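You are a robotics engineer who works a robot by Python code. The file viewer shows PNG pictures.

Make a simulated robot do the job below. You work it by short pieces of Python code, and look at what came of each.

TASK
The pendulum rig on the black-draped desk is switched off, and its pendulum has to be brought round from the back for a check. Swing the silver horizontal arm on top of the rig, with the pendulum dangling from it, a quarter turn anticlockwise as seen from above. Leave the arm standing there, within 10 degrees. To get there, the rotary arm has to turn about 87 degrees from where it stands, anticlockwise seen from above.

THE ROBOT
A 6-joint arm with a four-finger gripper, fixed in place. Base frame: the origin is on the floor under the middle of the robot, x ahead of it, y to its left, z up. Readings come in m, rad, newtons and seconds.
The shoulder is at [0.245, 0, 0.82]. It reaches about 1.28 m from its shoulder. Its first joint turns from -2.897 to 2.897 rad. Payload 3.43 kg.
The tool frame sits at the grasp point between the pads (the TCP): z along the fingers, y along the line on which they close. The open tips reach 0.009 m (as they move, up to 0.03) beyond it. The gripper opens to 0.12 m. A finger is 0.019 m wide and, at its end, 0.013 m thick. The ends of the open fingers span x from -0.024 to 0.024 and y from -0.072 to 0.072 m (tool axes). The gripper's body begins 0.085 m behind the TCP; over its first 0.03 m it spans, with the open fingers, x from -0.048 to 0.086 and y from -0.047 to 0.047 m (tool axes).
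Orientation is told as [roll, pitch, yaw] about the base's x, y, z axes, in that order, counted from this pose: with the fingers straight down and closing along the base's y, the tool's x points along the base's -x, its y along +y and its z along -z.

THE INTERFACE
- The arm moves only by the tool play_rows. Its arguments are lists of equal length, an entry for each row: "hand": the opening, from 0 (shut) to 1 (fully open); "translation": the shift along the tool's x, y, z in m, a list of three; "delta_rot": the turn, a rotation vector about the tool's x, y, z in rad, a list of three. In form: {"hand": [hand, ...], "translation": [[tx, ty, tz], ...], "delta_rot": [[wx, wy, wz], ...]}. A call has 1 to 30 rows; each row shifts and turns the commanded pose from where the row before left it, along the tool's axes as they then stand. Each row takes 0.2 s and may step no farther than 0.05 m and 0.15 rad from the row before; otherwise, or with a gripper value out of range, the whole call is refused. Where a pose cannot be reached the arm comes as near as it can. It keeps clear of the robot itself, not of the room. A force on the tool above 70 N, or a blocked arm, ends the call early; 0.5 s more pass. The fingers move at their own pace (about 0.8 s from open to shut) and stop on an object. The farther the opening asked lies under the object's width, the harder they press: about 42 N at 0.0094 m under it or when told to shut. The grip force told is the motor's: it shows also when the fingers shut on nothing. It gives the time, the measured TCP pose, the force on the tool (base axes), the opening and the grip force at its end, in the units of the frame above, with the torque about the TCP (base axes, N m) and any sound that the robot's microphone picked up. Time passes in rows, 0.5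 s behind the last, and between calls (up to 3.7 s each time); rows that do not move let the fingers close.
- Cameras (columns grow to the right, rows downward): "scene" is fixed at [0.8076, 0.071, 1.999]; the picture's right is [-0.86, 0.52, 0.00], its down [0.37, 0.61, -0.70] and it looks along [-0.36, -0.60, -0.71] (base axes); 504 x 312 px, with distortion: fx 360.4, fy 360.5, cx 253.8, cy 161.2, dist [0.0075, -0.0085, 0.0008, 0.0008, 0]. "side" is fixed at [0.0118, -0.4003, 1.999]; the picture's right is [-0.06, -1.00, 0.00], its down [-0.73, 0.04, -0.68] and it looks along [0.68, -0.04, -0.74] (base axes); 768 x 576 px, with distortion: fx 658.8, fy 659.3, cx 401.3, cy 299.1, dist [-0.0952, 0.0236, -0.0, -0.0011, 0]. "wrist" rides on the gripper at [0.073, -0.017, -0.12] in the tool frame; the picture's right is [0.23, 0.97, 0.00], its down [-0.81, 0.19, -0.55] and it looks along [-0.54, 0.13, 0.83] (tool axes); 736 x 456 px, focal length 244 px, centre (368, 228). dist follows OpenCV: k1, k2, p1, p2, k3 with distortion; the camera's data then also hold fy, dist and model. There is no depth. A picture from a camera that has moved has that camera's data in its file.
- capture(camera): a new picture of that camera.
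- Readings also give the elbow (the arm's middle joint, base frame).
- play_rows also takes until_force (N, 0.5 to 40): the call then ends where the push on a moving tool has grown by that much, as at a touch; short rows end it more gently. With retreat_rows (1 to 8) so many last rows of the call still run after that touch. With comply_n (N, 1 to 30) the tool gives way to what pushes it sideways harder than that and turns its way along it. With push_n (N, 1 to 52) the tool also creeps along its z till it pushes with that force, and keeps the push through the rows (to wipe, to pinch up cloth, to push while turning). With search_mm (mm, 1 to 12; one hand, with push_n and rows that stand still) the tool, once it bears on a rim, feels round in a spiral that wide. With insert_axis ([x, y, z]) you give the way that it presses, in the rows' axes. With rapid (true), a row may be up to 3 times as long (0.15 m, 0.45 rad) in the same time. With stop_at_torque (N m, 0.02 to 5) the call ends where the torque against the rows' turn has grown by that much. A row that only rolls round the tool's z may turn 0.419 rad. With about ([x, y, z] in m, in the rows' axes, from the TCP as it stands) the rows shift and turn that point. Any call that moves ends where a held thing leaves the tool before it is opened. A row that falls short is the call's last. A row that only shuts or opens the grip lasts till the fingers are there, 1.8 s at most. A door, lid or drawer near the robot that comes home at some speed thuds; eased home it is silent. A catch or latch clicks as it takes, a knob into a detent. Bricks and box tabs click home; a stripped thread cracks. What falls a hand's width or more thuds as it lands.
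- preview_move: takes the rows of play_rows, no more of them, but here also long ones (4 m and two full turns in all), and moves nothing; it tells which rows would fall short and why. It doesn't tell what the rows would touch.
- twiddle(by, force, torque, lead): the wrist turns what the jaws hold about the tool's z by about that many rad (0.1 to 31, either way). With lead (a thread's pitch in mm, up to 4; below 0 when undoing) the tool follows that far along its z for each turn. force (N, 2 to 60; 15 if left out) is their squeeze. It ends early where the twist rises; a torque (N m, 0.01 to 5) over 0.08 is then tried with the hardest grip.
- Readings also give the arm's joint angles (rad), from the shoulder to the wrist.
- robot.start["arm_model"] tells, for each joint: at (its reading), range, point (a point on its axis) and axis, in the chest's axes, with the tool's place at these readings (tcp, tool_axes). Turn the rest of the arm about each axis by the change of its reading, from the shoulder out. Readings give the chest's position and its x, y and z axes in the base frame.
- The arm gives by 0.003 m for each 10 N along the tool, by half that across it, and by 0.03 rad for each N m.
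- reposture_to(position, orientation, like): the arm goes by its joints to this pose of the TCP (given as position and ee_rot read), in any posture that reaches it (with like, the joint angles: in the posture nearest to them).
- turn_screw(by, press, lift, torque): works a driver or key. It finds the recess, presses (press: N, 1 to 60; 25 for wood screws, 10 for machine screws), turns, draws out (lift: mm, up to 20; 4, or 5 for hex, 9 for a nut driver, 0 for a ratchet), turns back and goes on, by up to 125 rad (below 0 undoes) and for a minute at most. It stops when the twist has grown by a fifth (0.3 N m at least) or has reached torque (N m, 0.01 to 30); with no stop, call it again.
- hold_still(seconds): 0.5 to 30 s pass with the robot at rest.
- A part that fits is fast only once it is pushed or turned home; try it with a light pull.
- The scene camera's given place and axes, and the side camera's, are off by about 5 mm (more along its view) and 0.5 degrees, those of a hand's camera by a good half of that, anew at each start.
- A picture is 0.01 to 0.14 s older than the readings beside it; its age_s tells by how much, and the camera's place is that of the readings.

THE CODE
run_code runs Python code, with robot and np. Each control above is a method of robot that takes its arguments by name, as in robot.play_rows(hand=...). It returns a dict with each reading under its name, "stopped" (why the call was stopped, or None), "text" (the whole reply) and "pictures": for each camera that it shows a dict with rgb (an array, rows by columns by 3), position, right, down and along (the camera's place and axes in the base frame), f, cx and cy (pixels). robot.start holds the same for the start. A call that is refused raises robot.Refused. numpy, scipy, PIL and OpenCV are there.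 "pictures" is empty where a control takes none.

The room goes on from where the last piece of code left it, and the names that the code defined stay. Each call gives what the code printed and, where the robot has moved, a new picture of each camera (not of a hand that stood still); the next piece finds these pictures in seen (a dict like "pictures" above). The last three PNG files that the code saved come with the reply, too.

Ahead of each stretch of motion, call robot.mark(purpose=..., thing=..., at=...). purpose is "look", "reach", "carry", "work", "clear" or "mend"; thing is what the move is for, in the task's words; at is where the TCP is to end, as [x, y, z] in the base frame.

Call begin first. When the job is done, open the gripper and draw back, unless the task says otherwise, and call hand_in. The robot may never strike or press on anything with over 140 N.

Request:
begin()

```text
The code runs in /workdir/runs/start0.
t: 0.0
position: [0.573, -0.0929, 1.4447]
ee_rot: [0.0, 0.001, 0.001]
ft_force: [0.1, -0.2, -0.9]
moment: [-0.04, 0.03, 0.01]
width: 0.1193
gripper_force: 0.1
joint angles: [0.295, -0.017, 0.0, 0.546, 0.003, 1.559, -0.295]
elbow: [0.2365, 0.0014, 1.3166]
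chest position: [0.2557, -0.0007, 0.8156]
chest axes: [[0.9999, 0.0002, -0.0133], [-0.0002, 1.0, 0.0], [0.0133, 0.0, 0.9999]]
at 0 s; pictures: scene, wrist, side
```

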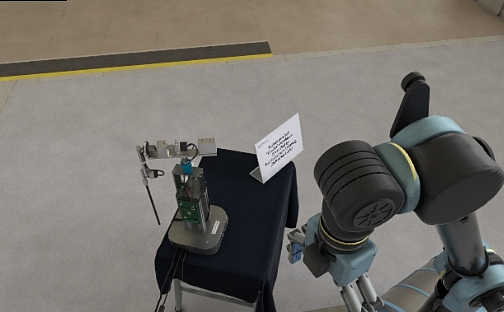

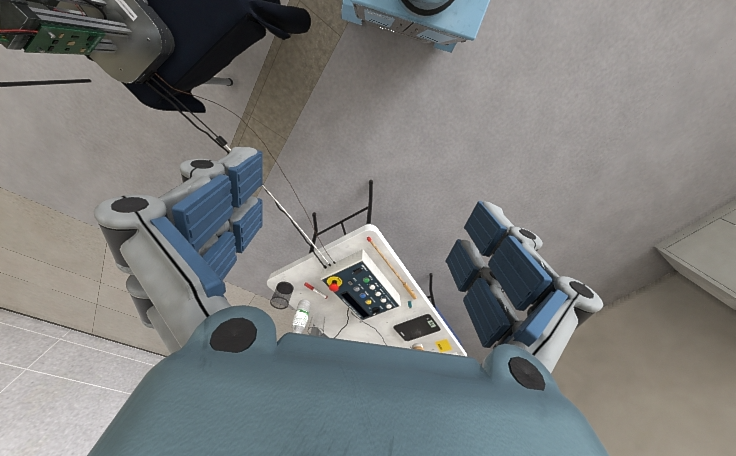

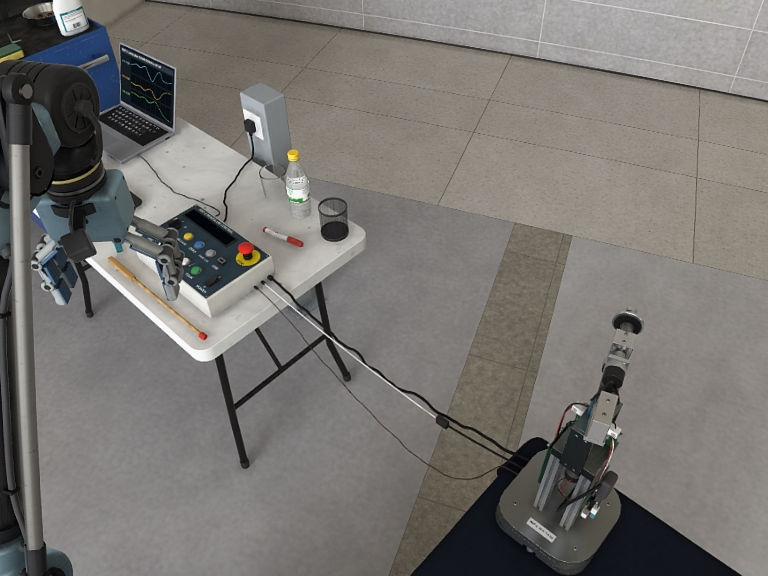

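```python
from PIL import Image
import cv2
S=robot.start
print({k:v for k,v in S.items() if k not in('pictures',)})
for k,p in S['pictures'].items():
    print(k,{a:b for a,b in p.items() if a!='rgb'})
def crop(p,box,s,name):
    im=Image.fromarray(p['rgb']).crop(box)
    im=im.resize((im.width*s,im.height*s),Image.BICUBIC); im.save(name)
crop(S['pictures']['scene'],(120,100,320,290),5,'a.png')
crop(S['pictures']['side'],(480,290,680,576),4,'b.png')
crop(S['pictures']['wrist'],(0,0,250,150),4,'c.png')
```

```text
{'stopped': None, 'text': 't: 0.0\nposition: [0.573, -0.0929, 1.4447]\nee_rot: [0.0, 0.001, 0.001]\nft_force: [0.1, -0.2, -0.9]\nmoment: [-0.04, 0.03, 0.01]\nwidth: 0.1193\ngripper_force: 0.1\njoint angles: [0.295, -0.017, 0.0, 0.546, 0.003, 1.559, -0.295]\nelbow: [0.2365, 0.0014, 1.3166]\nchest position: [0.2557, -0.0007, 0.8156]\nchest axes: [[0.9999, 0.0002, -0.0133], [-0.0002, 1.0, 0.0], [0.0133, 0.0, 0.9999]]', 't': 0.0, 'position': [0.573, -0.0929, 1.4447], 'ee_rot': [0.0, 0.001, 0.001], 'ft_force': [0.1, -0.2, -0.9], 'moment': [-0.04, 0.03, 0.01], 'width': 0.1193, 'gripper_force': 0.1, 'joint angles': [0.295, -0.017, 0.0, 0.546, 0.003, 1.559, -0.295], 'elbow': [0.2365, 0.0014, 1.3166], 'chest position': [0.2557, -0.0007, 0.8156], 'chest axes': [[0.9999, 0.0002, -0.0133], [-0.0002, 1.0, 0.0], [0.0133, 0.0, 0.9999]], 'arm_model': {'at': [0.29514, -0.01815, 0.0, 0.54542, 0.00279, 1.55893, -0.29531], 'range': [[-2.86234, 2.86234], [-0.90757, 1.46608], [0.0, 0.0], [0.48869, 2.9147], [-2.86234, 2.86234], [-2.00713, 2.00713], [-3.00197, 3.00197]], 'point': [[-0.0088, 0.0, -0.1566], [-0.0109, 0.0, 0.0034], [-0.0155, 0.0008, 0.1528], [-0.0262, 0.0026, 0.5014], [0.1881, -0.064, 0.8819], [0.2838, -0.0931, 0.8832], [0.2854, -0.0931, 0.8182]], 'axis': [[0.0133, 0.0,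 -0.9999], [0.0, 0.0, 0.0], [0.0, 0.0, 0.0], [0.0, 0.0, 0.0], [0.9567, -0.2908, 0.0127], [0.2907, 0.9568, 0.0067], [0.0255, -0.0007, -0.9997]], 'slides': [False, False, False, False, False, False, False], 'tcp': [0.29, -0.0933, 0.6403], 'tool_axes': [[-0.9997, -0.0002, -0.0255], [-0.0002, 1.0, -0.0007], [0.0255, -0.0007, -0.9997]]}}
scene {'position': array([0.8076, 0.071 , 1.999 ]), 'right': array([-0.8567,  0.5158,  0.    ]), 'down': array([ 0.3685,  0.612 , -0.6997]), 'along': array([-0.3609, -0.5995, -0.7144]), 'f': 360.4, 'cx': 253.8, 'cy': 161.2, 'fy': 360.5, 'dist': array([ 0.0075, -0.0085,  0.0008,  0.0008,  0.    ]), 'model': 'radial', 'age_s': 0.079}
wrist {'position': array([ 0.501 , -0.1112,  1.5653]), 'right': array([-2.308e-01,  9.731e-01, -1.000e-04]), 'down': array([0.8117, 0.1925, 0.5514]), 'along': array([ 0.5365,  0.1272, -0.8343]), 'f': 243.9, 'cx': 368.0, 'cy': 228.0, 'age_s': 0.021}
side {'position': array([ 0.0118, -0.4003,  1.999 ]), 'right': array([-0.0563, -0.9984,  0.    ]), 'down': array([-0.7339,  0.0414, -0.678 ]), 'along': array([ 0.6769, -0.0382, -0.7351]), 'f': 658.8, 'cx': 401.3, 'cy': 299.1, 'fy': 659.3, 'dist': array([-0.0952,  0.0236, -0.    , -0.0011,  0.    ]), 'model': 'radial', 'age_s': 0.072}
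at 0 s; pictures: a.png, b.png, c.png
```

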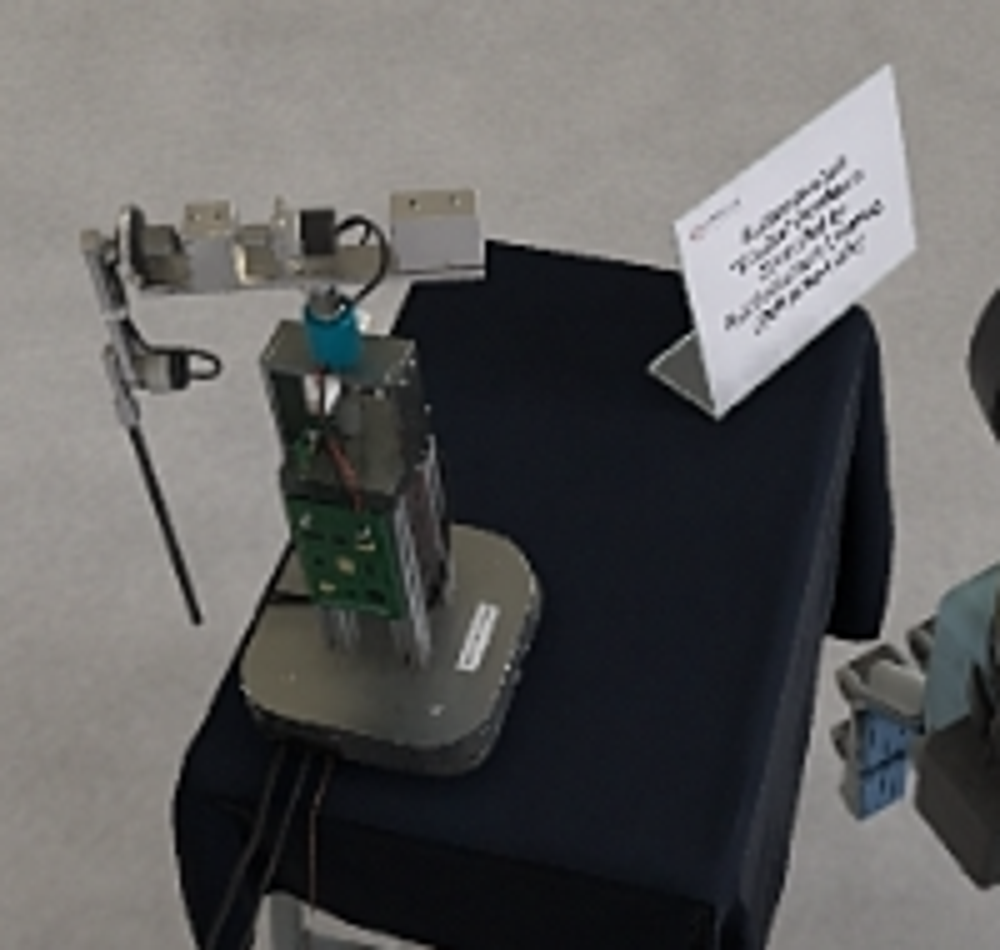

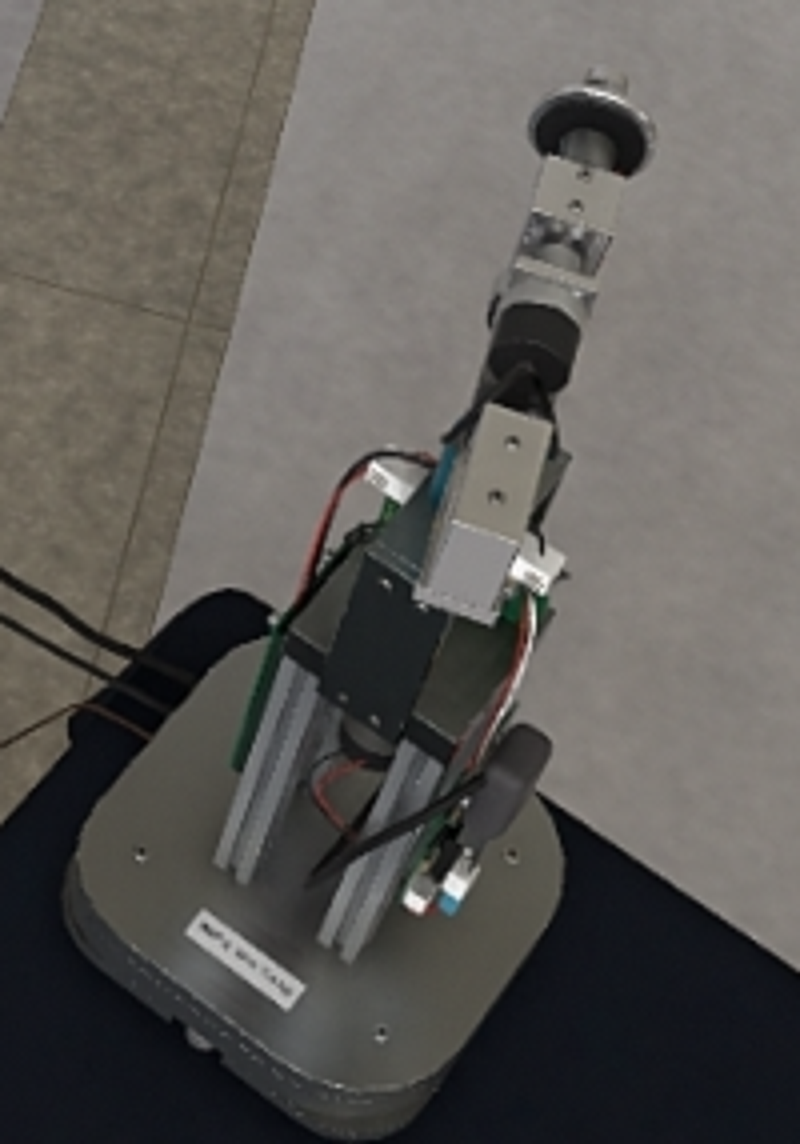

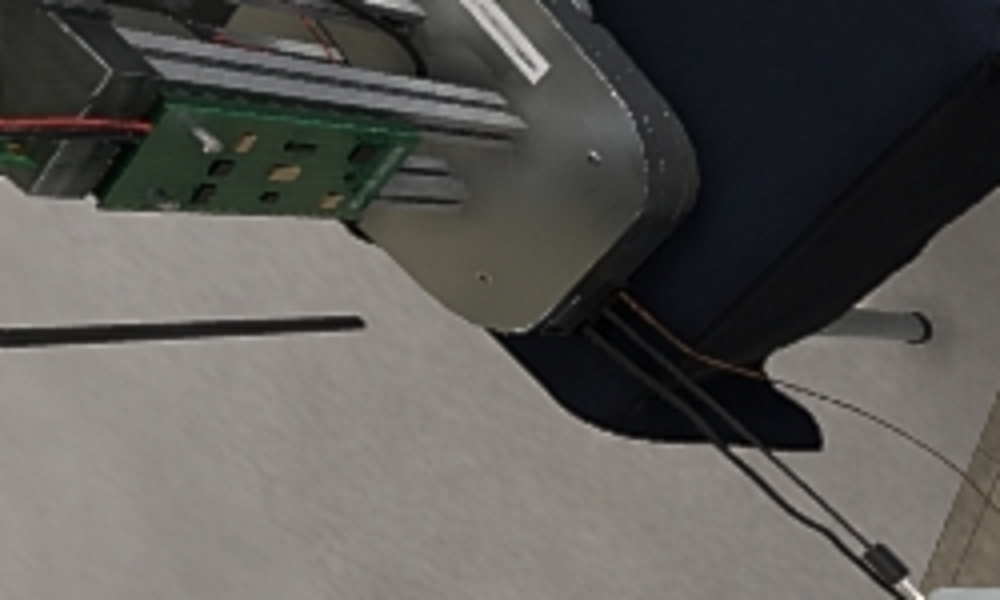

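```python
def ray(p,u,v):
    K=np.array([[p['f'],0,p['cx']],[0,p.get('fy',p['f']),p['cy']],[0,0,1]])
    d=np.array(p.get('dist',np.zeros(5)),float)
    x,y=cv2.undistortPoints(np.array([[[u,v]]],float),K,d)[0,0]
    r=np.array(p['right'])*x+np.array(p['down'])*y+np.array(p['along'])
    return np.array(p['position']),r/np.linalg.norm(r)
def proj(p,X):
    X=np.atleast_2d(X)-np.array(p['position'])
    C=np.stack([X@p['right'],X@p['down'],X@p['along']],1)
    K=np.array([[p['f'],0,p['cx']],[0,p.get('fy',p['f']),p['cy']],[0,0,1]])
    d=np.array(p.get('dist',np.zeros(5)),float)
    return cv2.projectPoints(C,np.zeros(3),np.zeros(3),K,d)[0][:,0]
def tri(*rs):
    A=np.zeros((3,3));b=np.zeros(3)
    for o,r in rs:
        M=np.eye(3)-np.outer(r,r);A+=M;b+=M@o
    X=np.linalg.solve(A,b)
    return X,[round(float(np.linalg.norm(np.cross(X-o,r))),4) for o,r in rs]
def atz(rr,z):
    o,r=rr; return o+r*(z-o[2])/r[2]
P0=S['pictures']
sc=lambda u,v:ray(P0['scene'],120+(u+.5)/5-.5,100+(v+.5)/5-.5)
sd=lambda u,v:ray(P0['side'],480+(u+.5)/4-.5,290+(v+.5)/4-.5)
wr=lambda u,v:ray(P0['wrist'],(u+.5)/4-.5,(v+.5)/4-.5)
np.set_printoptions(precision=4,suppress=True)
F={'cw hole in':((412,207),(512,442)),'cw hole out':((457,202),(496,496)),
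'fb hole out':((198,215),(585,176)),'fb hole in':((218,213),(575,206)),
'cw in L':((392,217),(486,403)),'cw in R':((392,192),(552,418)),'cw out R':((472,190),(520,545)),'cw out L':((477,213),(452,522)),
'disc top':((130,207),(597,88)),'base screw':((436,710),(140,853)),'label':((478,637),(246,958)),'tip':((88,238),(607,72))}
for k,(a,b) in F.items(): print(k,*tri(sc(*a),sd(*b)))
print(tri(sc(436,710),sd(140,853),wr(593,157)))
print(tri(sc(292,677),wr(483,277)))
print('pend end',tri(sc(198,622),wr(362,322)))
imgs=[robot.capture(camera='scene')['pictures']['scene'] for i in range(6)]
imgs2=[robot.capture(camera='side')['pictures']['side'] for i in range(6)]
A=dict(imgs[0]);A['rgb']=np.mean([i['rgb'] for i in imgs],0).astype(np.uint8)
B=dict(imgs2[0]);B['rgb']=np.mean([i['rgb'] for i in imgs2],0).astype(np.uint8)
crop(A,(130,125,230,195),12,'a.png')
crop(B,(560,300,660,460),8,'b.png')
```

```text
cw hole in [ 0.5134 -0.7235  1.2336] [0.0062, 0.0062]
cw hole out [ 0.4888 -0.71    1.2375] [0.0056, 0.0056]
fb hole out [ 0.6312 -0.7841  1.2344] [0.0065, 0.0065]
fb hole in [ 0.6192 -0.7781  1.2335] [0.0083, 0.0083]
cw in L [ 0.5289 -0.7179  1.2364] [0.0068, 0.0068]
cw in R [ 0.5197 -0.7387  1.2375] [0.0061, 0.0061]
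cw out R [ 0.4733 -0.717   1.233 ] [0.0078, 0.0078]
cw out L [ 0.4817 -0.694   1.236 ] [0.0071, 0.0071]
disc top [ 0.6668 -0.7973  1.2461] [0.008, 0.008]
base screw [ 0.5734 -0.6593  0.7911] [0.0057, 0.0057]
label [ 0.5159 -0.7013  0.7922] [0.0059, 0.0059]
tip [ 0.6948 -0.8151  1.221 ] [0.0062, 0.0062]
(array([ 0.5725, -0.6594,  0.7936]), [0.0053, 0.0063, 0.0022])
(array([ 0.6584, -0.7534,  0.7871]), [0.0006, 0.0006])
pend end (array([ 0.7037, -0.8345,  0.7949]), [0.0006, 0.0006])
at 0 s; pictures: a.png, b.png
```

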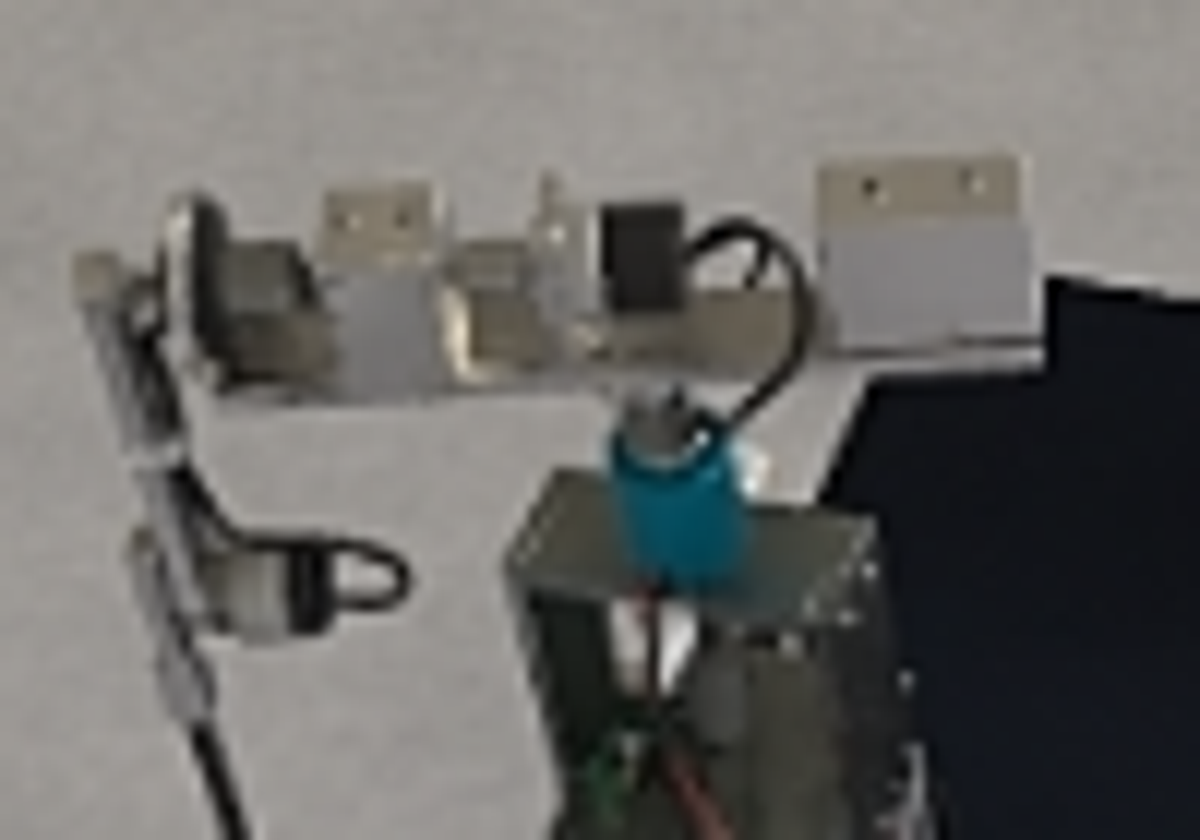

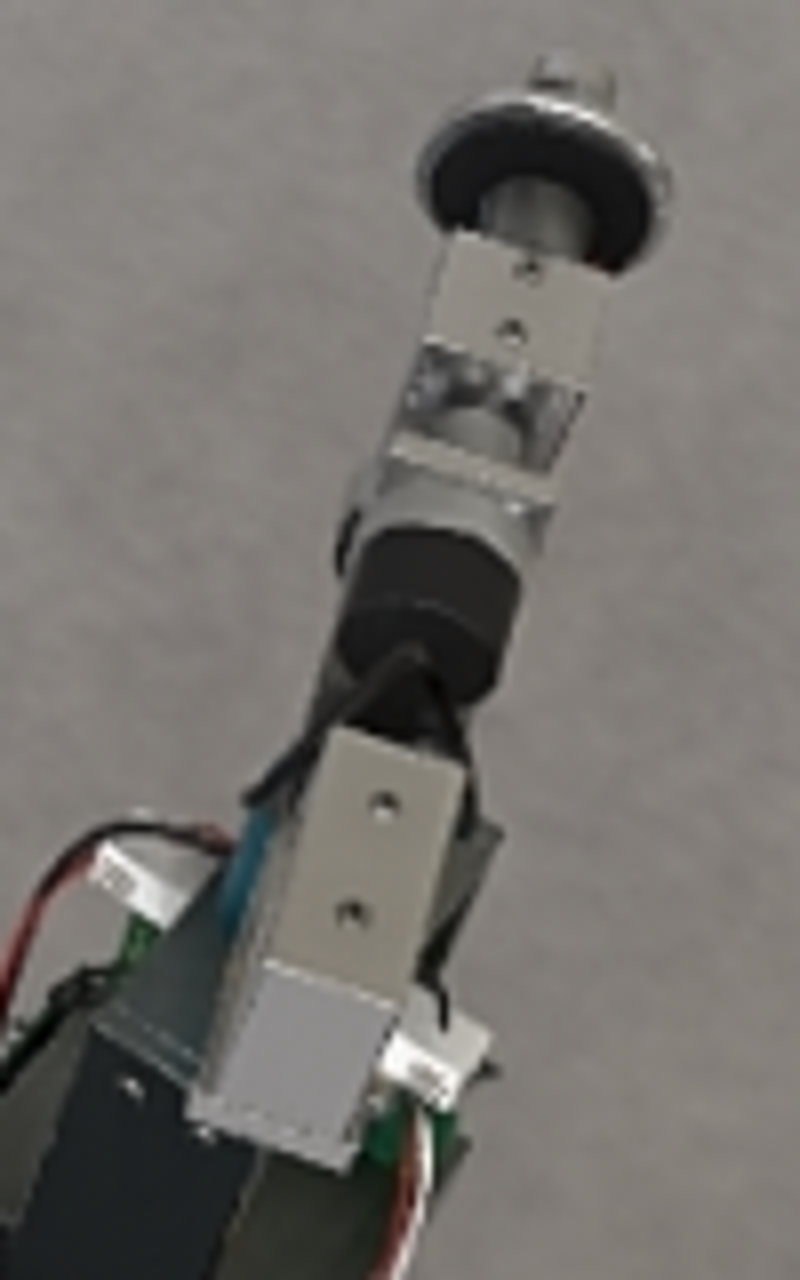

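```python
from scipy.spatial.transform import Rotation as Rot, Slerp
R0=np.diag([-1.,1,-1])
def Rof(e): return Rot.from_euler('xyz',e).as_matrix()@R0
def rows_from(p,R,poses):
    T=[];W=[]
    for q,Q in poses:
        T.append((R.T@(np.array(q)-p)).tolist());W.append(Rot.from_matrix(R.T@Q).as_rotvec().tolist());p=np.array(q);R=Q
    return T,W
cur_p=np.array(S['position']);cur_R=Rof(S['ee_rot'])
def prev(poses):
    T,W=rows_from(cur_p,cur_R,poses)
    try:
        r=robot.preview_move(hand=[1]*len(T),translation=T,delta_rot=W);return r['text']
    except robot.Refused as e: return 'REF '+str(e)
# pivot
sc2=lambda u,v:ray(P0['scene'],130+(u+.5)/12-.5,125+(v+.5)/12-.5)
a=np.radians(-27.5);d=np.array([np.cos(a),np.sin(a),0]);n=np.array([-d[1],d[0],0])
h=atz(sc2(872,187),1.235);print(h,atz(sc2(970,180),1.235),atz(sc2(345,220),1.235),atz(sc2(405,217),1.235))
def onplane(rr,off=0):
    o,r=rr;return o+r*((h+n*off-o)@n)/(r@n)
print('shaft',onplane(sc2(668,440)),onplane(sc2(688,555)))
print('block bottom',onplane(sc2(1040,340),.012),onplane(sc2(1042,368),.015))
for nm,p,e in [('down start',[.5,-.717,1.215],[0,0,a]),('down end',[.53,-.815,1.215],[0,0,a+1.52]),('tilt30',[.5,-.717,1.215],[0,-.5,a]),('tilt15',[.5,-.717,1.215],[0,-.26,a])]:
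    print(nm,Rof(e)[:,2],prev([(p,Rof(e))]))
```

```text
[ 0.5129 -0.7335  1.235 ] [ 0.4897 -0.7227  1.235 ] [ 0.6359 -0.7927  1.235 ] [ 0.6221 -0.7857  1.235 ]
shaft [ 0.5709 -0.7637  1.1443] [ 0.5715 -0.764   1.0977]
block bottom [ 0.4824 -0.7041  1.1882] [ 0.4838 -0.7014  1.1806]
down start [ 0.  0. -1.] every row is in reach
down end [ 0.  0. -1.] would fall short: row 1 (row 1: the arm is stretched; short by 0.131 m and 0.175 rad; no clear posture reaches the last pose from here; it does with the tool turned by [-0.506, -0.14, 0.0] rad about the base axes)
tilt30 [ 0.4253 -0.2214 -0.8776] every row is in reach
tilt15 [ 0.228  -0.1187 -0.9664] every row is in reach
at 0 s; pictures: scene, wrist, side
```

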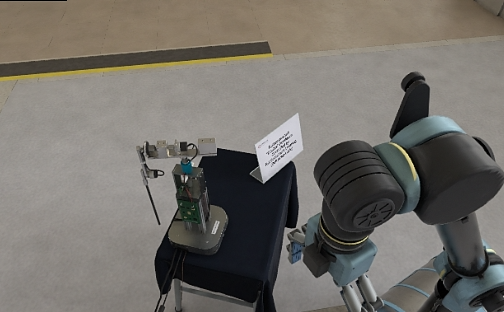

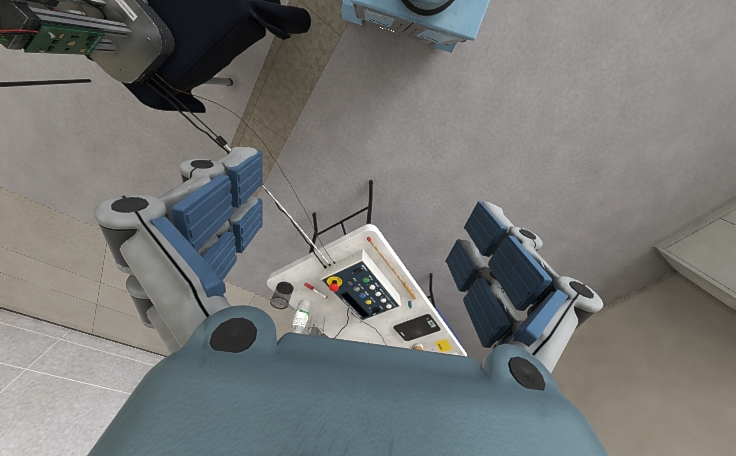

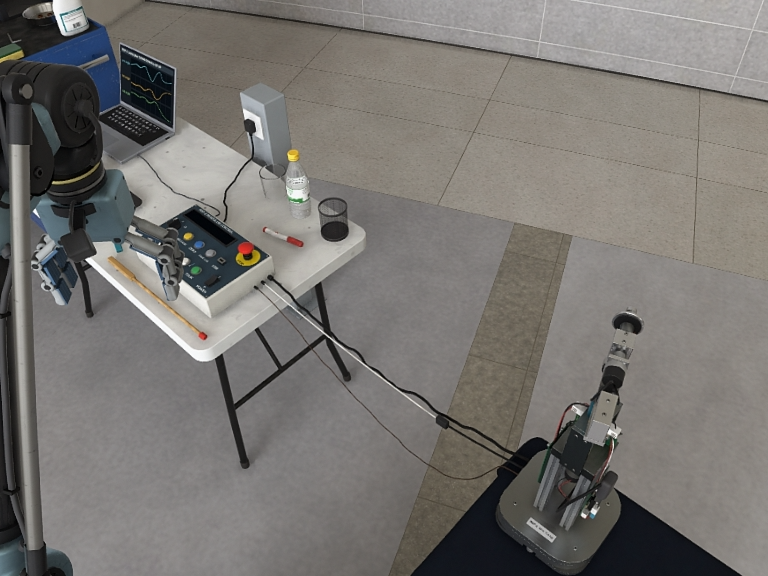

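```python
def ok(p,R): return prev([(p,R)]).startswith('every')
th=np.radians(-68);u=np.array([np.cos(th),np.sin(th),0])
for tilt in (0,0.3,0.6):
  for z in (1.15,1.215,1.26,1.30):
    lo,hi=.5,1.2
    R=Rof([0,-tilt,th])
    for i in range(8):
        m=(lo+hi)/2
        if ok(np.array([.245,0,z])+u*m,R):lo=m
        else:hi=m
    print(tilt,z,round(lo,3))
```

```text
0 1.15 0.842
0 1.215 0.79
0 1.26 0.746
0 1.3 0.7
0.3 1.15 0.921
0.3 1.215 0.869
0.3 1.26 0.828
0.3 1.3 0.784
0.6 1.15 1.009
0.6 1.215 0.959
0.6 1.26 0.921
0.6 1.3 0.883
at 0 s; pictures: scene, wrist, side
```

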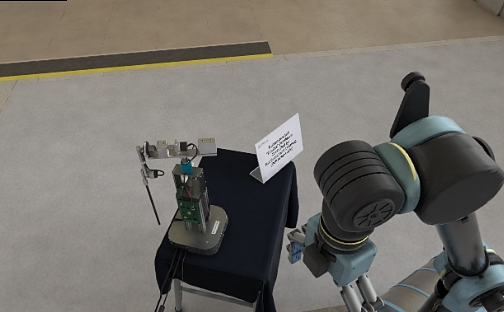

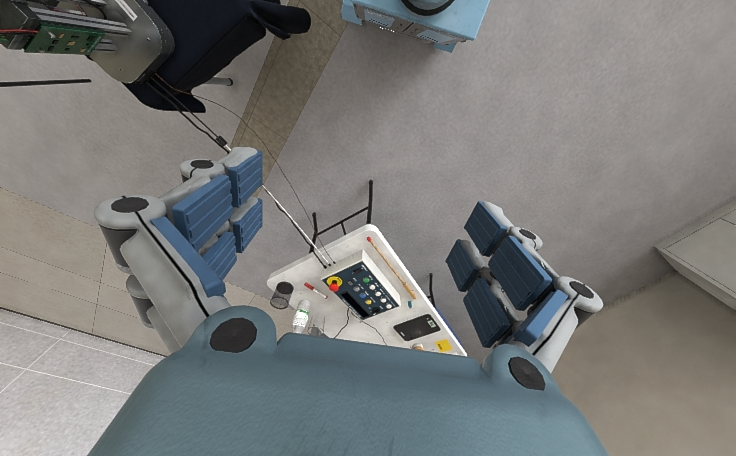

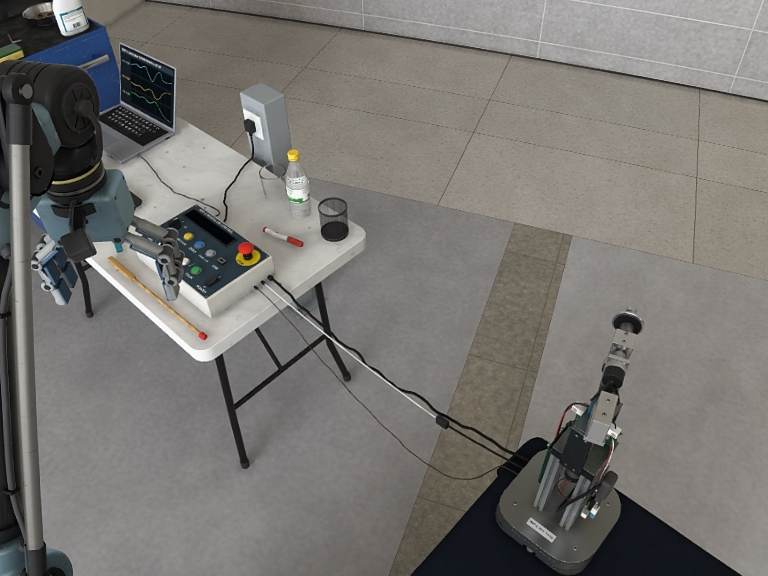

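```python
Z=np.array([0,0,1.])
piv=np.array([.571,-.757,0]);ztop=1.235;beta=np.radians(35);a0=np.radians(-27.5)
def pose(a,back=0,r=.083,side=.012,dz=.0,piv_=None):
    pv=piv if piv_ is None else piv_
    d=np.array([np.cos(a),np.sin(a),0]);n=np.array([-d[1],d[0],0])
    R=Rof([-beta,0,a])
    return pv-d*r+n*side+Z*(ztop+dz)-R[:,2]*back,R
mj=lambda s:10*s**3-15*s**4+6*s**5
def line(p0,Ra,p1,Rb,N,f=mj):
    sl=Slerp([0,1],Rot.from_matrix([Ra,Rb]))
    ss=np.clip([f((i+1)/N) for i in range(N)],0,1)
    return [(p0+(p1-p0)*s,sl(s).as_matrix()) for s in ss],ss
pre=pose(a0,.09)
path,ss=line(cur_p,cur_R,*pre,24)
print(pre[0],prev(path))
print(prev([pre]+[pose(a0+np.radians(x)) for x in np.linspace(0,90,10)]+[pose(a0+np.radians(88),b) for b in (.03,.06,.09,.12,.15)]))
```

```text
[ 0.5268 -0.6622  1.3087] every row is in reach
would fall short: row 15, 16 (row 15: the arm is stretched; short by 0.021 m and 0.0 rad; no clear posture reaches the last pose from here; it does with the tool turned by [-0.262, -0.454, 0.0] rad about the base axes)
at 0 s; pictures: scene, wrist, side
```

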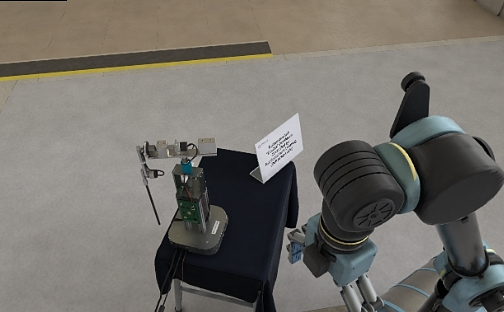

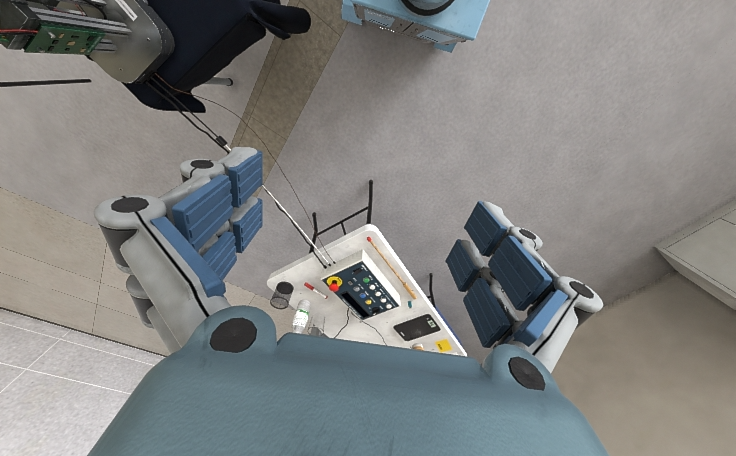

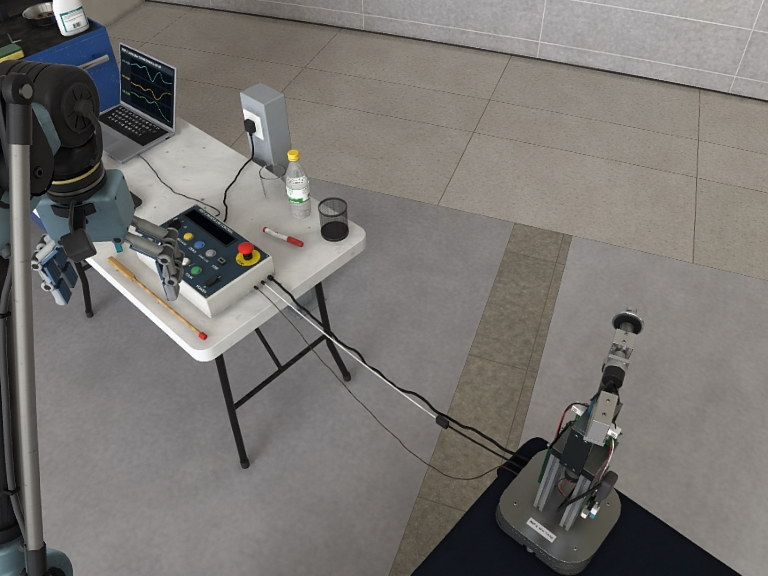

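```python
def play(poses,hands,**kw):
    global cur_p,cur_R,last
    T,W=rows_from(cur_p,cur_R,poses)
    r=robot.play_rows(hand=[float(h) for h in hands],translation=T,delta_rot=W,**kw)
    cur_p=np.array(r['position']);cur_R=Rof(r['ee_rot']);last=r
    print(r['text']);print('err',cur_p-poses[-1][0],Rot.from_matrix(cur_R@poses[-1][1].T).as_rotvec())
    return r
robot.mark(purpose='reach',thing='silver horizontal arm of the pendulum rig',at=pre[0].tolist())
r=play(path,1-.5*ss)
```

```text
t: 5.7
position: [0.5258, -0.6618, 1.3099]
ee_rot: [-0.611, 0.001, -0.481]
ft_force: [0.0, -0.3, 0.5]
moment: [-0.01, 0.02, -0.01]
width: 0.059
gripper_force: 0.0
joint angles: [1.026, 0.298, 0.0, 1.047, -0.529, 1.264, -0.461]
elbow: [0.3216, -0.1219, 1.2986]
joints allow a turn about the tool's z of: [3.316, -2.443]
chest position: [0.2556, -0.0007, 0.8156]
chest axes: [[0.9999, 0.0002, -0.0132], [-0.0002, 1.0, 0.0001], [0.0132, 0.0, 0.9999]]
err [-0.001   0.0004  0.0012] [ 0.0003  0.0009 -0.001 ]
at 6 s; pictures: scene, wrist, side
```

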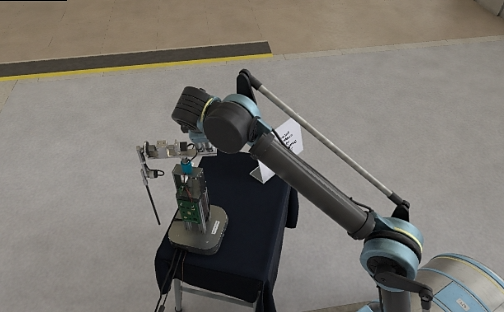

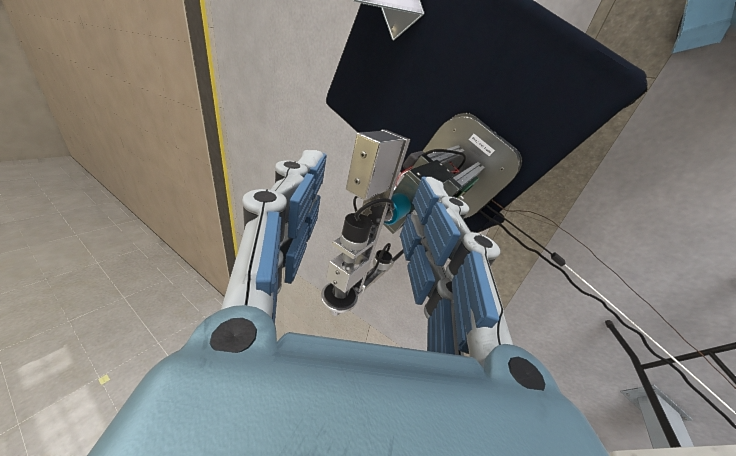

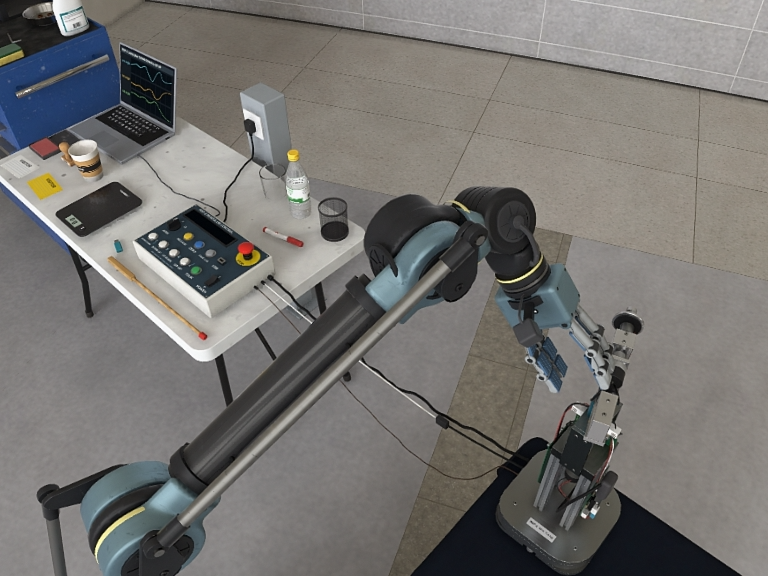

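```python
def avg(cam,n=5):
    im=[robot.capture(camera=cam)['pictures'][cam] for i in range(n)]
    A=dict(im[0]);A['rgb']=np.mean([i['rgb'] for i in im],0).astype(np.uint8);return A
W1=avg('wrist');D1=avg('side')
print({a:b for a,b in W1.items() if a!='rgb'})
crop(W1,(290,115,450,325),6,'a.png')
crop(W1,(400,100,540,240),7,'b.png')
crop(D1,(510,310,660,460),7,'c.png')
```

```text
{'position': array([ 0.4884, -0.5797,  1.4167]), 'right': array([ 0.1629,  0.8148, -0.5564]), 'down': array([0.9387, 0.0456, 0.3417]), 'along': array([ 0.3038, -0.5779, -0.7574]), 'f': 243.9, 'cx': 368.0, 'cy': 228.0, 'age_s': 0.034}
at 6 s; pictures: a.png, b.png, c.png
```

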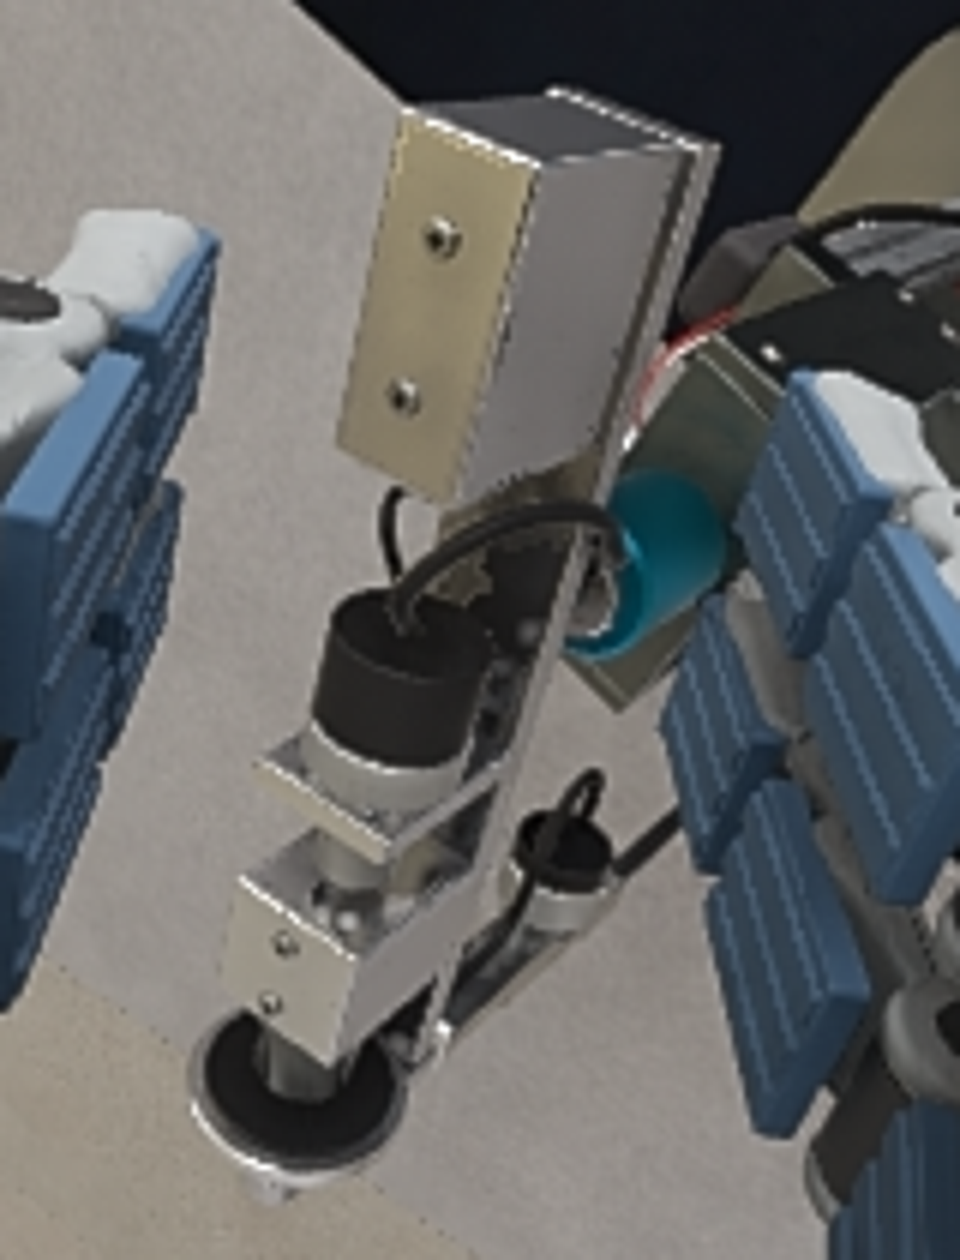

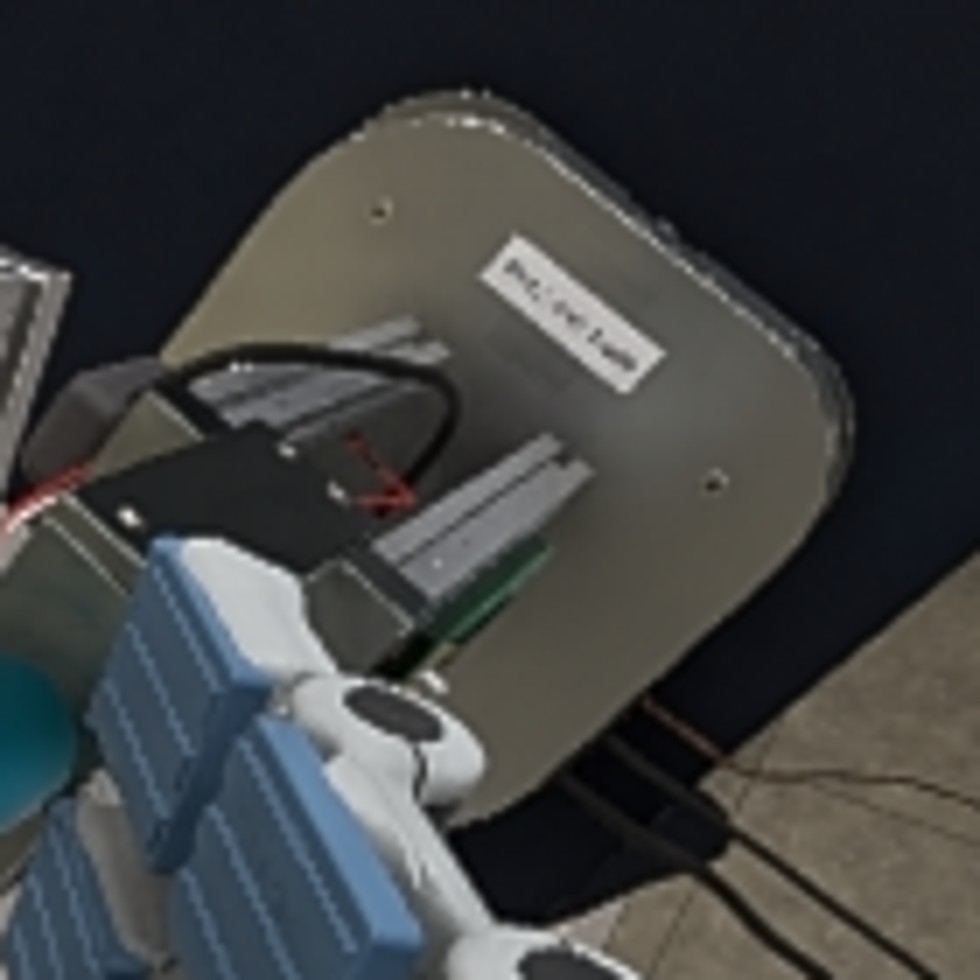

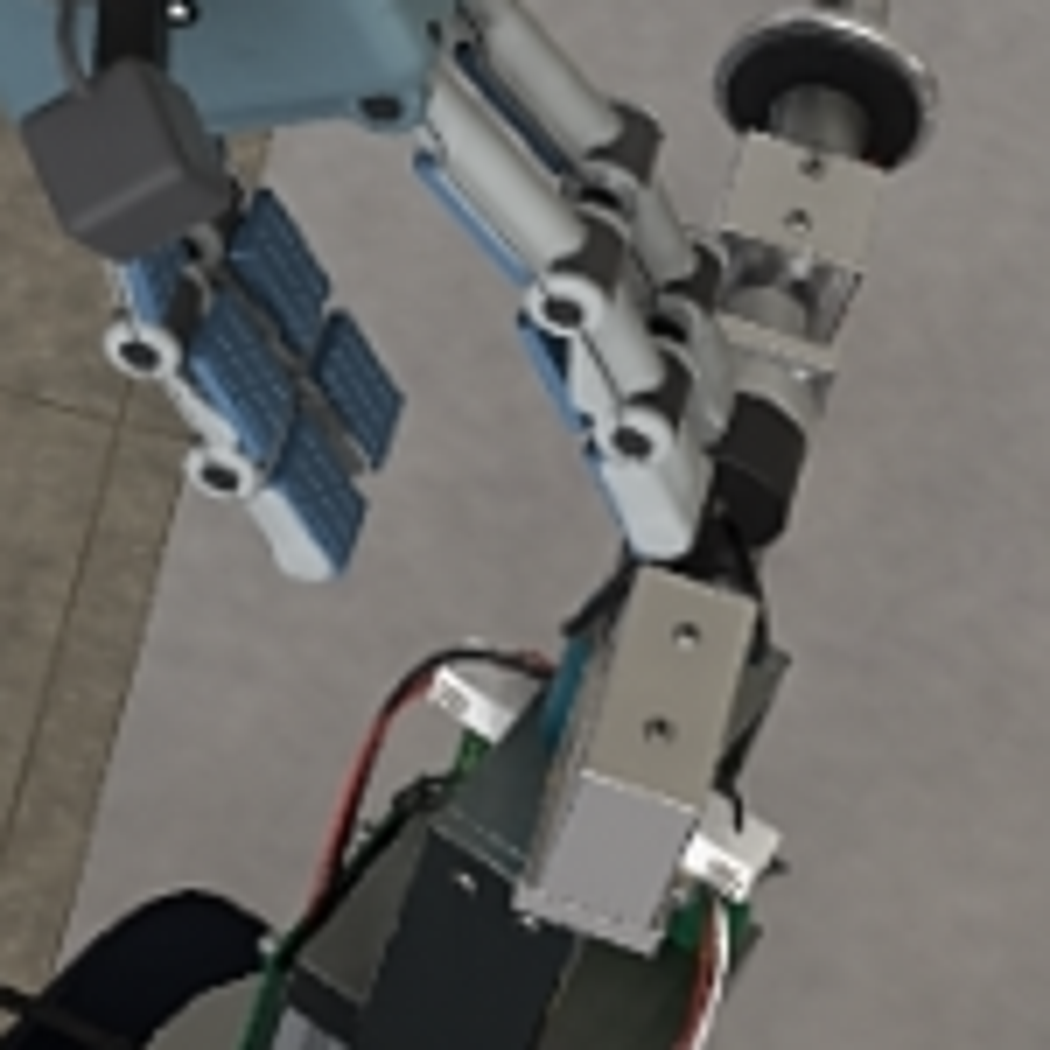

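```python
from scipy.optimize import least_squares
c=lambda x0,y0,s:(lambda u,v:(x0+u/s,y0+v/s))
wa=c(290,115,6);wb=c(400,100,7);s8=c(560,300,8);s7=c(510,310,7);s4=c(480,290,4);c12=c(130,125,12);c5=c(120,100,5);w0=c(0,0,4)
cams={'sc':P0['scene'],'sd':P0['side'],'w0':P0['wrist'],'w1':W1}
p1,R1=cur_p.copy(),cur_R.copy()
obs=[]
def add(n,**k):
    for cam,uv in k.items():obs.append((n,cam,uv))
add('ho',w1=wa(441,238),sd=s8(353,912),sc=c12(972,180))
add('hi',w1=wa(402,397),sd=s8(384,803),sc=c12(872,187))
add('fi',w1=wa(286,943),sd=s8(511,330),sc=c12(405,217))
add('fo',w1=wa(269,1001),sd=s8(529,270),sc=c12(345,220))
add('oR',w1=wa(404,108),sd=s8(397,1003),sc=c12(1020,155))
add('oL',w1=wa(538,165),sd=s8(266,962),sc=c12(1030,215))
add('iL',w1=wa(452,505),sd=s8(333,727),sc=c12(820,224))
add('iR',w1=wa(337,443),sd=s8(465,765),sc=c12(818,163))
add('bL',w1=wa(680,148),sd=s8(213,1098))
add('fiL',w1=wa(357,958),sd=s8(424,340));add('fiR',w1=wa(243,878),sd=s8(586,390));add('foL',w1=wa(333,1063),sd=s8(453,230))
add('s1',sc=c5(436,710),sd=s4(140,853),w0=w0(593,157),w1=wb(714,482))
add('s2',sd=s4(380,1033),w1=wb(380,210))
add('s3',sc=c5(292,677),w0=w0(483,277))
add('l1',sd=s4(203,909),w1=wb(628,394),w0=w0(535,84));add('l2',sd=s4(305,991),w1=wb(480,274));add('l3',sd=s4(288,1010),w1=wb(515,234));add('l4',sd=s4(186,930),w1=wb(665,354),w0=w0(550,65))
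add('t1',w1=wa(791,375),sd=s7(343,577));add('t2',w1=wa(735,522),sd=s7(368,508));add('t3',w1=wa(705,598),sd=s7(381,468));add('t4',w1=wa(660,722),sd=s7(405,400));add('t5',w1=wa(219,240),sd=s7(632,560))
def corr(p,e,key):
    q=dict(p);M=np.array([p['right'],p['down'],p['along']]).T
    k={'sc':0,'sd':6}.get(key,12)
    M2=M@Rot.from_rotvec(e[k+3:k+6]).as_matrix()
    q['position']=np.array(p['position'])+M@e[k:k+3];q['right'],q['down'],q['along']=M2.T
    return q
names=list(dict.fromkeys(o[0] for o in obs))
X0=np.array([tri(*[ray(cams[cm],*uv) for n_,cm,uv in obs if n_==nm])[0] for nm in names])
sig=np.array([.005,.005,.008,.007,.007,.007]*2+[.003,.003,.004,.004,.004,.004])
def res(x):
    e=x[:18];X=dict(zip(names,x[18:].reshape(-1,3)));C={k:corr(p,e,k) for k,p in cams.items()}
    r=[(proj(C[cm],X[nm])[0]-uv)/.5 for nm,cm,uv in obs]
    t={k:R1.T@(X[k]-p1) for k in('t1','t2','t3','t4','t5')}
    r.append(np.array([t['t1'][0]+t['t4'][0],t['t2'][0]+t['t3'][0],t['t1'][1]+t['t5'][1],t['t1'][1]-t['t5'][1]-.059,t['t1'][2]-t['t5'][2]])/.0015)
    r.append(np.array([X['ho'][2]-X['hi'][2],X['s1'][2]-X['s2'][2],X['s1'][2]-X['s3'][2]])/.001)
    return np.concatenate(r+[e/sig])
sol=least_squares(res,np.r_[np.zeros(18),X0.ravel()],x_scale=.003)
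E=sol.x[:18];X=dict(zip(names,sol.x[18:].reshape(-1,3)))
print(E.reshape(3,6),np.sqrt(np.mean(sol.fun**2)),np.abs(sol.fun).max())
for k in names:print(k,X[k],R1.T@(X[k]-p1))
dd=X['fo']-X['ho'];print(np.degrees(np.arctan2(dd[1],dd[0])))
C={k:corr(p,E,k) for k,p in cams.items()}
s4p=atz(ray(C['sd'],*s4(512,854)),X['s1'][2]);print('s4',s4p,(s4p+X['s1'])/2,(X['s2']+X['s3'])/2)
d=dd*[1,1,0];d/=np.linalg.norm(d);n=np.array([-d[1],d[0],0]);h=X['ho']
print('shaft',onplane(ray(C['sc'],*c12(668,440))),onplane(ray(C['sc'],*c12(688,555))),onplane(ray(C['w1'],*wa(668,535))))
```

```text
[[ 0.0014  0.0031  0.0092 -0.0018  0.      0.0051]
 [ 0.0028 -0.0024  0.0012  0.0056 -0.0006  0.002 ]
 [-0.0013 -0.0012  0.0018 -0.0014  0.0041 -0.0044]] 0.40486487057656645 1.1476579481805556
ho [ 0.4918 -0.7084  1.2377] [ 0.0085 -0.0053  0.0918]
hi [ 0.5139 -0.7201  1.2376] [-0.0165 -0.0054  0.092 ]
fi [ 0.6198 -0.7749  1.234 ] [-0.1358 -0.003   0.0946]
fo [ 0.6337 -0.7822  1.2349] [-0.1515 -0.0036  0.0939]
oR [ 0.4739 -0.7118  1.2367] [ 0.0228 -0.014   0.0992]
oL [ 0.4843 -0.6917  1.2358] [0.0228 0.0051 0.0869]
iL [ 0.5313 -0.7156  1.2359] [-0.0299  0.0055  0.0865]
iR [ 0.5211 -0.7367  1.2358] [-0.0305 -0.0137  0.1   ]
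bL [ 0.4849 -0.6925  1.1909] [0.022  0.0305 0.124 ]
fiL [ 0.6208 -0.7583  1.2321] [-0.1289  0.0105  0.0876]
fiR [ 0.6089 -0.7874  1.2295] [-0.1319 -0.0137  0.1075]
foL [ 0.6483 -0.7721  1.2308] [-0.1598  0.0116  0.0883]
s1 [ 0.5762 -0.6561  0.7979] [-0.0426  0.317   0.403 ]
s2 [ 0.4784 -0.7543  0.7978] [-0.0013  0.2087  0.4791]
s3 [ 0.6601 -0.7406  0.798 ] [-0.1561  0.2872  0.4236]
l1 [ 0.546  -0.6814  0.7973] [-0.0275  0.2875  0.4245]
l2 [ 0.5038 -0.725   0.791 ] [-0.0103  0.2435  0.463 ]
l3 [ 0.493  -0.7133  0.7963] [0.0047 0.2449 0.4555]
l4 [ 0.5351 -0.6707  0.7979] [-0.0129  0.2907  0.4214]
t1 [ 0.5098 -0.6435  1.2705] [0.0226 0.0299 0.0272]
t2 [ 0.5256 -0.6517  1.2702] [0.0048 0.03   0.0275]
t3 [ 0.5342 -0.656   1.2711] [-0.0048  0.0297  0.0266]
t4 [ 0.5502 -0.6642  1.2707] [-0.0228  0.03    0.0268]
t5 [ 0.4872 -0.6871  1.3047] [ 0.0225 -0.03    0.0274]
-27.475315530541465
s4 [ 0.5622 -0.8393  0.7979] [ 0.5692 -0.7477  0.7979] [ 0.5693 -0.7474  0.7979]
shaft [ 0.5713 -0.7497  1.1488] [ 0.572  -0.7501  1.1028] [ 0.5724 -0.7503  1.103 ]
at 6 s; pictures: none, as the robot has not moved
```

```python
piv=np.array([.571,-.7495,0]);ztop=1.236;a0=np.radians(-27.5)
G=lambda a,back=0:pose(a,back,r=.082,side=.0135,dz=.004)
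print(prev([G(a0+np.radians(x)) for x in np.linspace(0,90,10)]+[G(a0+np.radians(88.5),b) for b in (.03,.05,.07)]))
g=G(a0)
path,ss=line(cur_p,cur_R,*g,12)
hands=[.5]*9+[.44,.39,.35]
robot.mark(purpose='reach',thing='silver horizontal arm of the pendulum rig',at=g[0].tolist())
r=play(path,hands)
W2=avg('wrist');D2=avg('side')
crop(W2,(260,90,500,330),4,'a.png');crop(D2,(520,310,670,470),6,'b.png')
```

```text
every row is in reach
t: 8.6
position: [0.5053, -0.7011, 1.241]
ee_rot: [-0.615, -0.001, -0.479]
ft_force: [-0.2, -0.2, -0.3]
moment: [-0.01, 0.02, 0.0]
width: 0.0424
gripper_force: 0.2
joint angles: [1.084, 0.276, 0.0, 1.23, -0.515, 1.232, -0.511]
elbow: [0.3088, -0.1204, 1.3015]
joints allow a turn about the tool's z of: [3.491, -2.443]
chest position: [0.2557, -0.0007, 0.8155]
chest axes: [[0.9999, 0.0001, -0.0133], [-0.0001, 1.0, 0.0001], [0.0133, -0.0001, 0.9999]]
err [ 0.0008 -0.0014  0.001 ] [-0.0041  0.001   0.001 ]
at 9 s; pictures: scene, wrist, side, a.png, b.png
```

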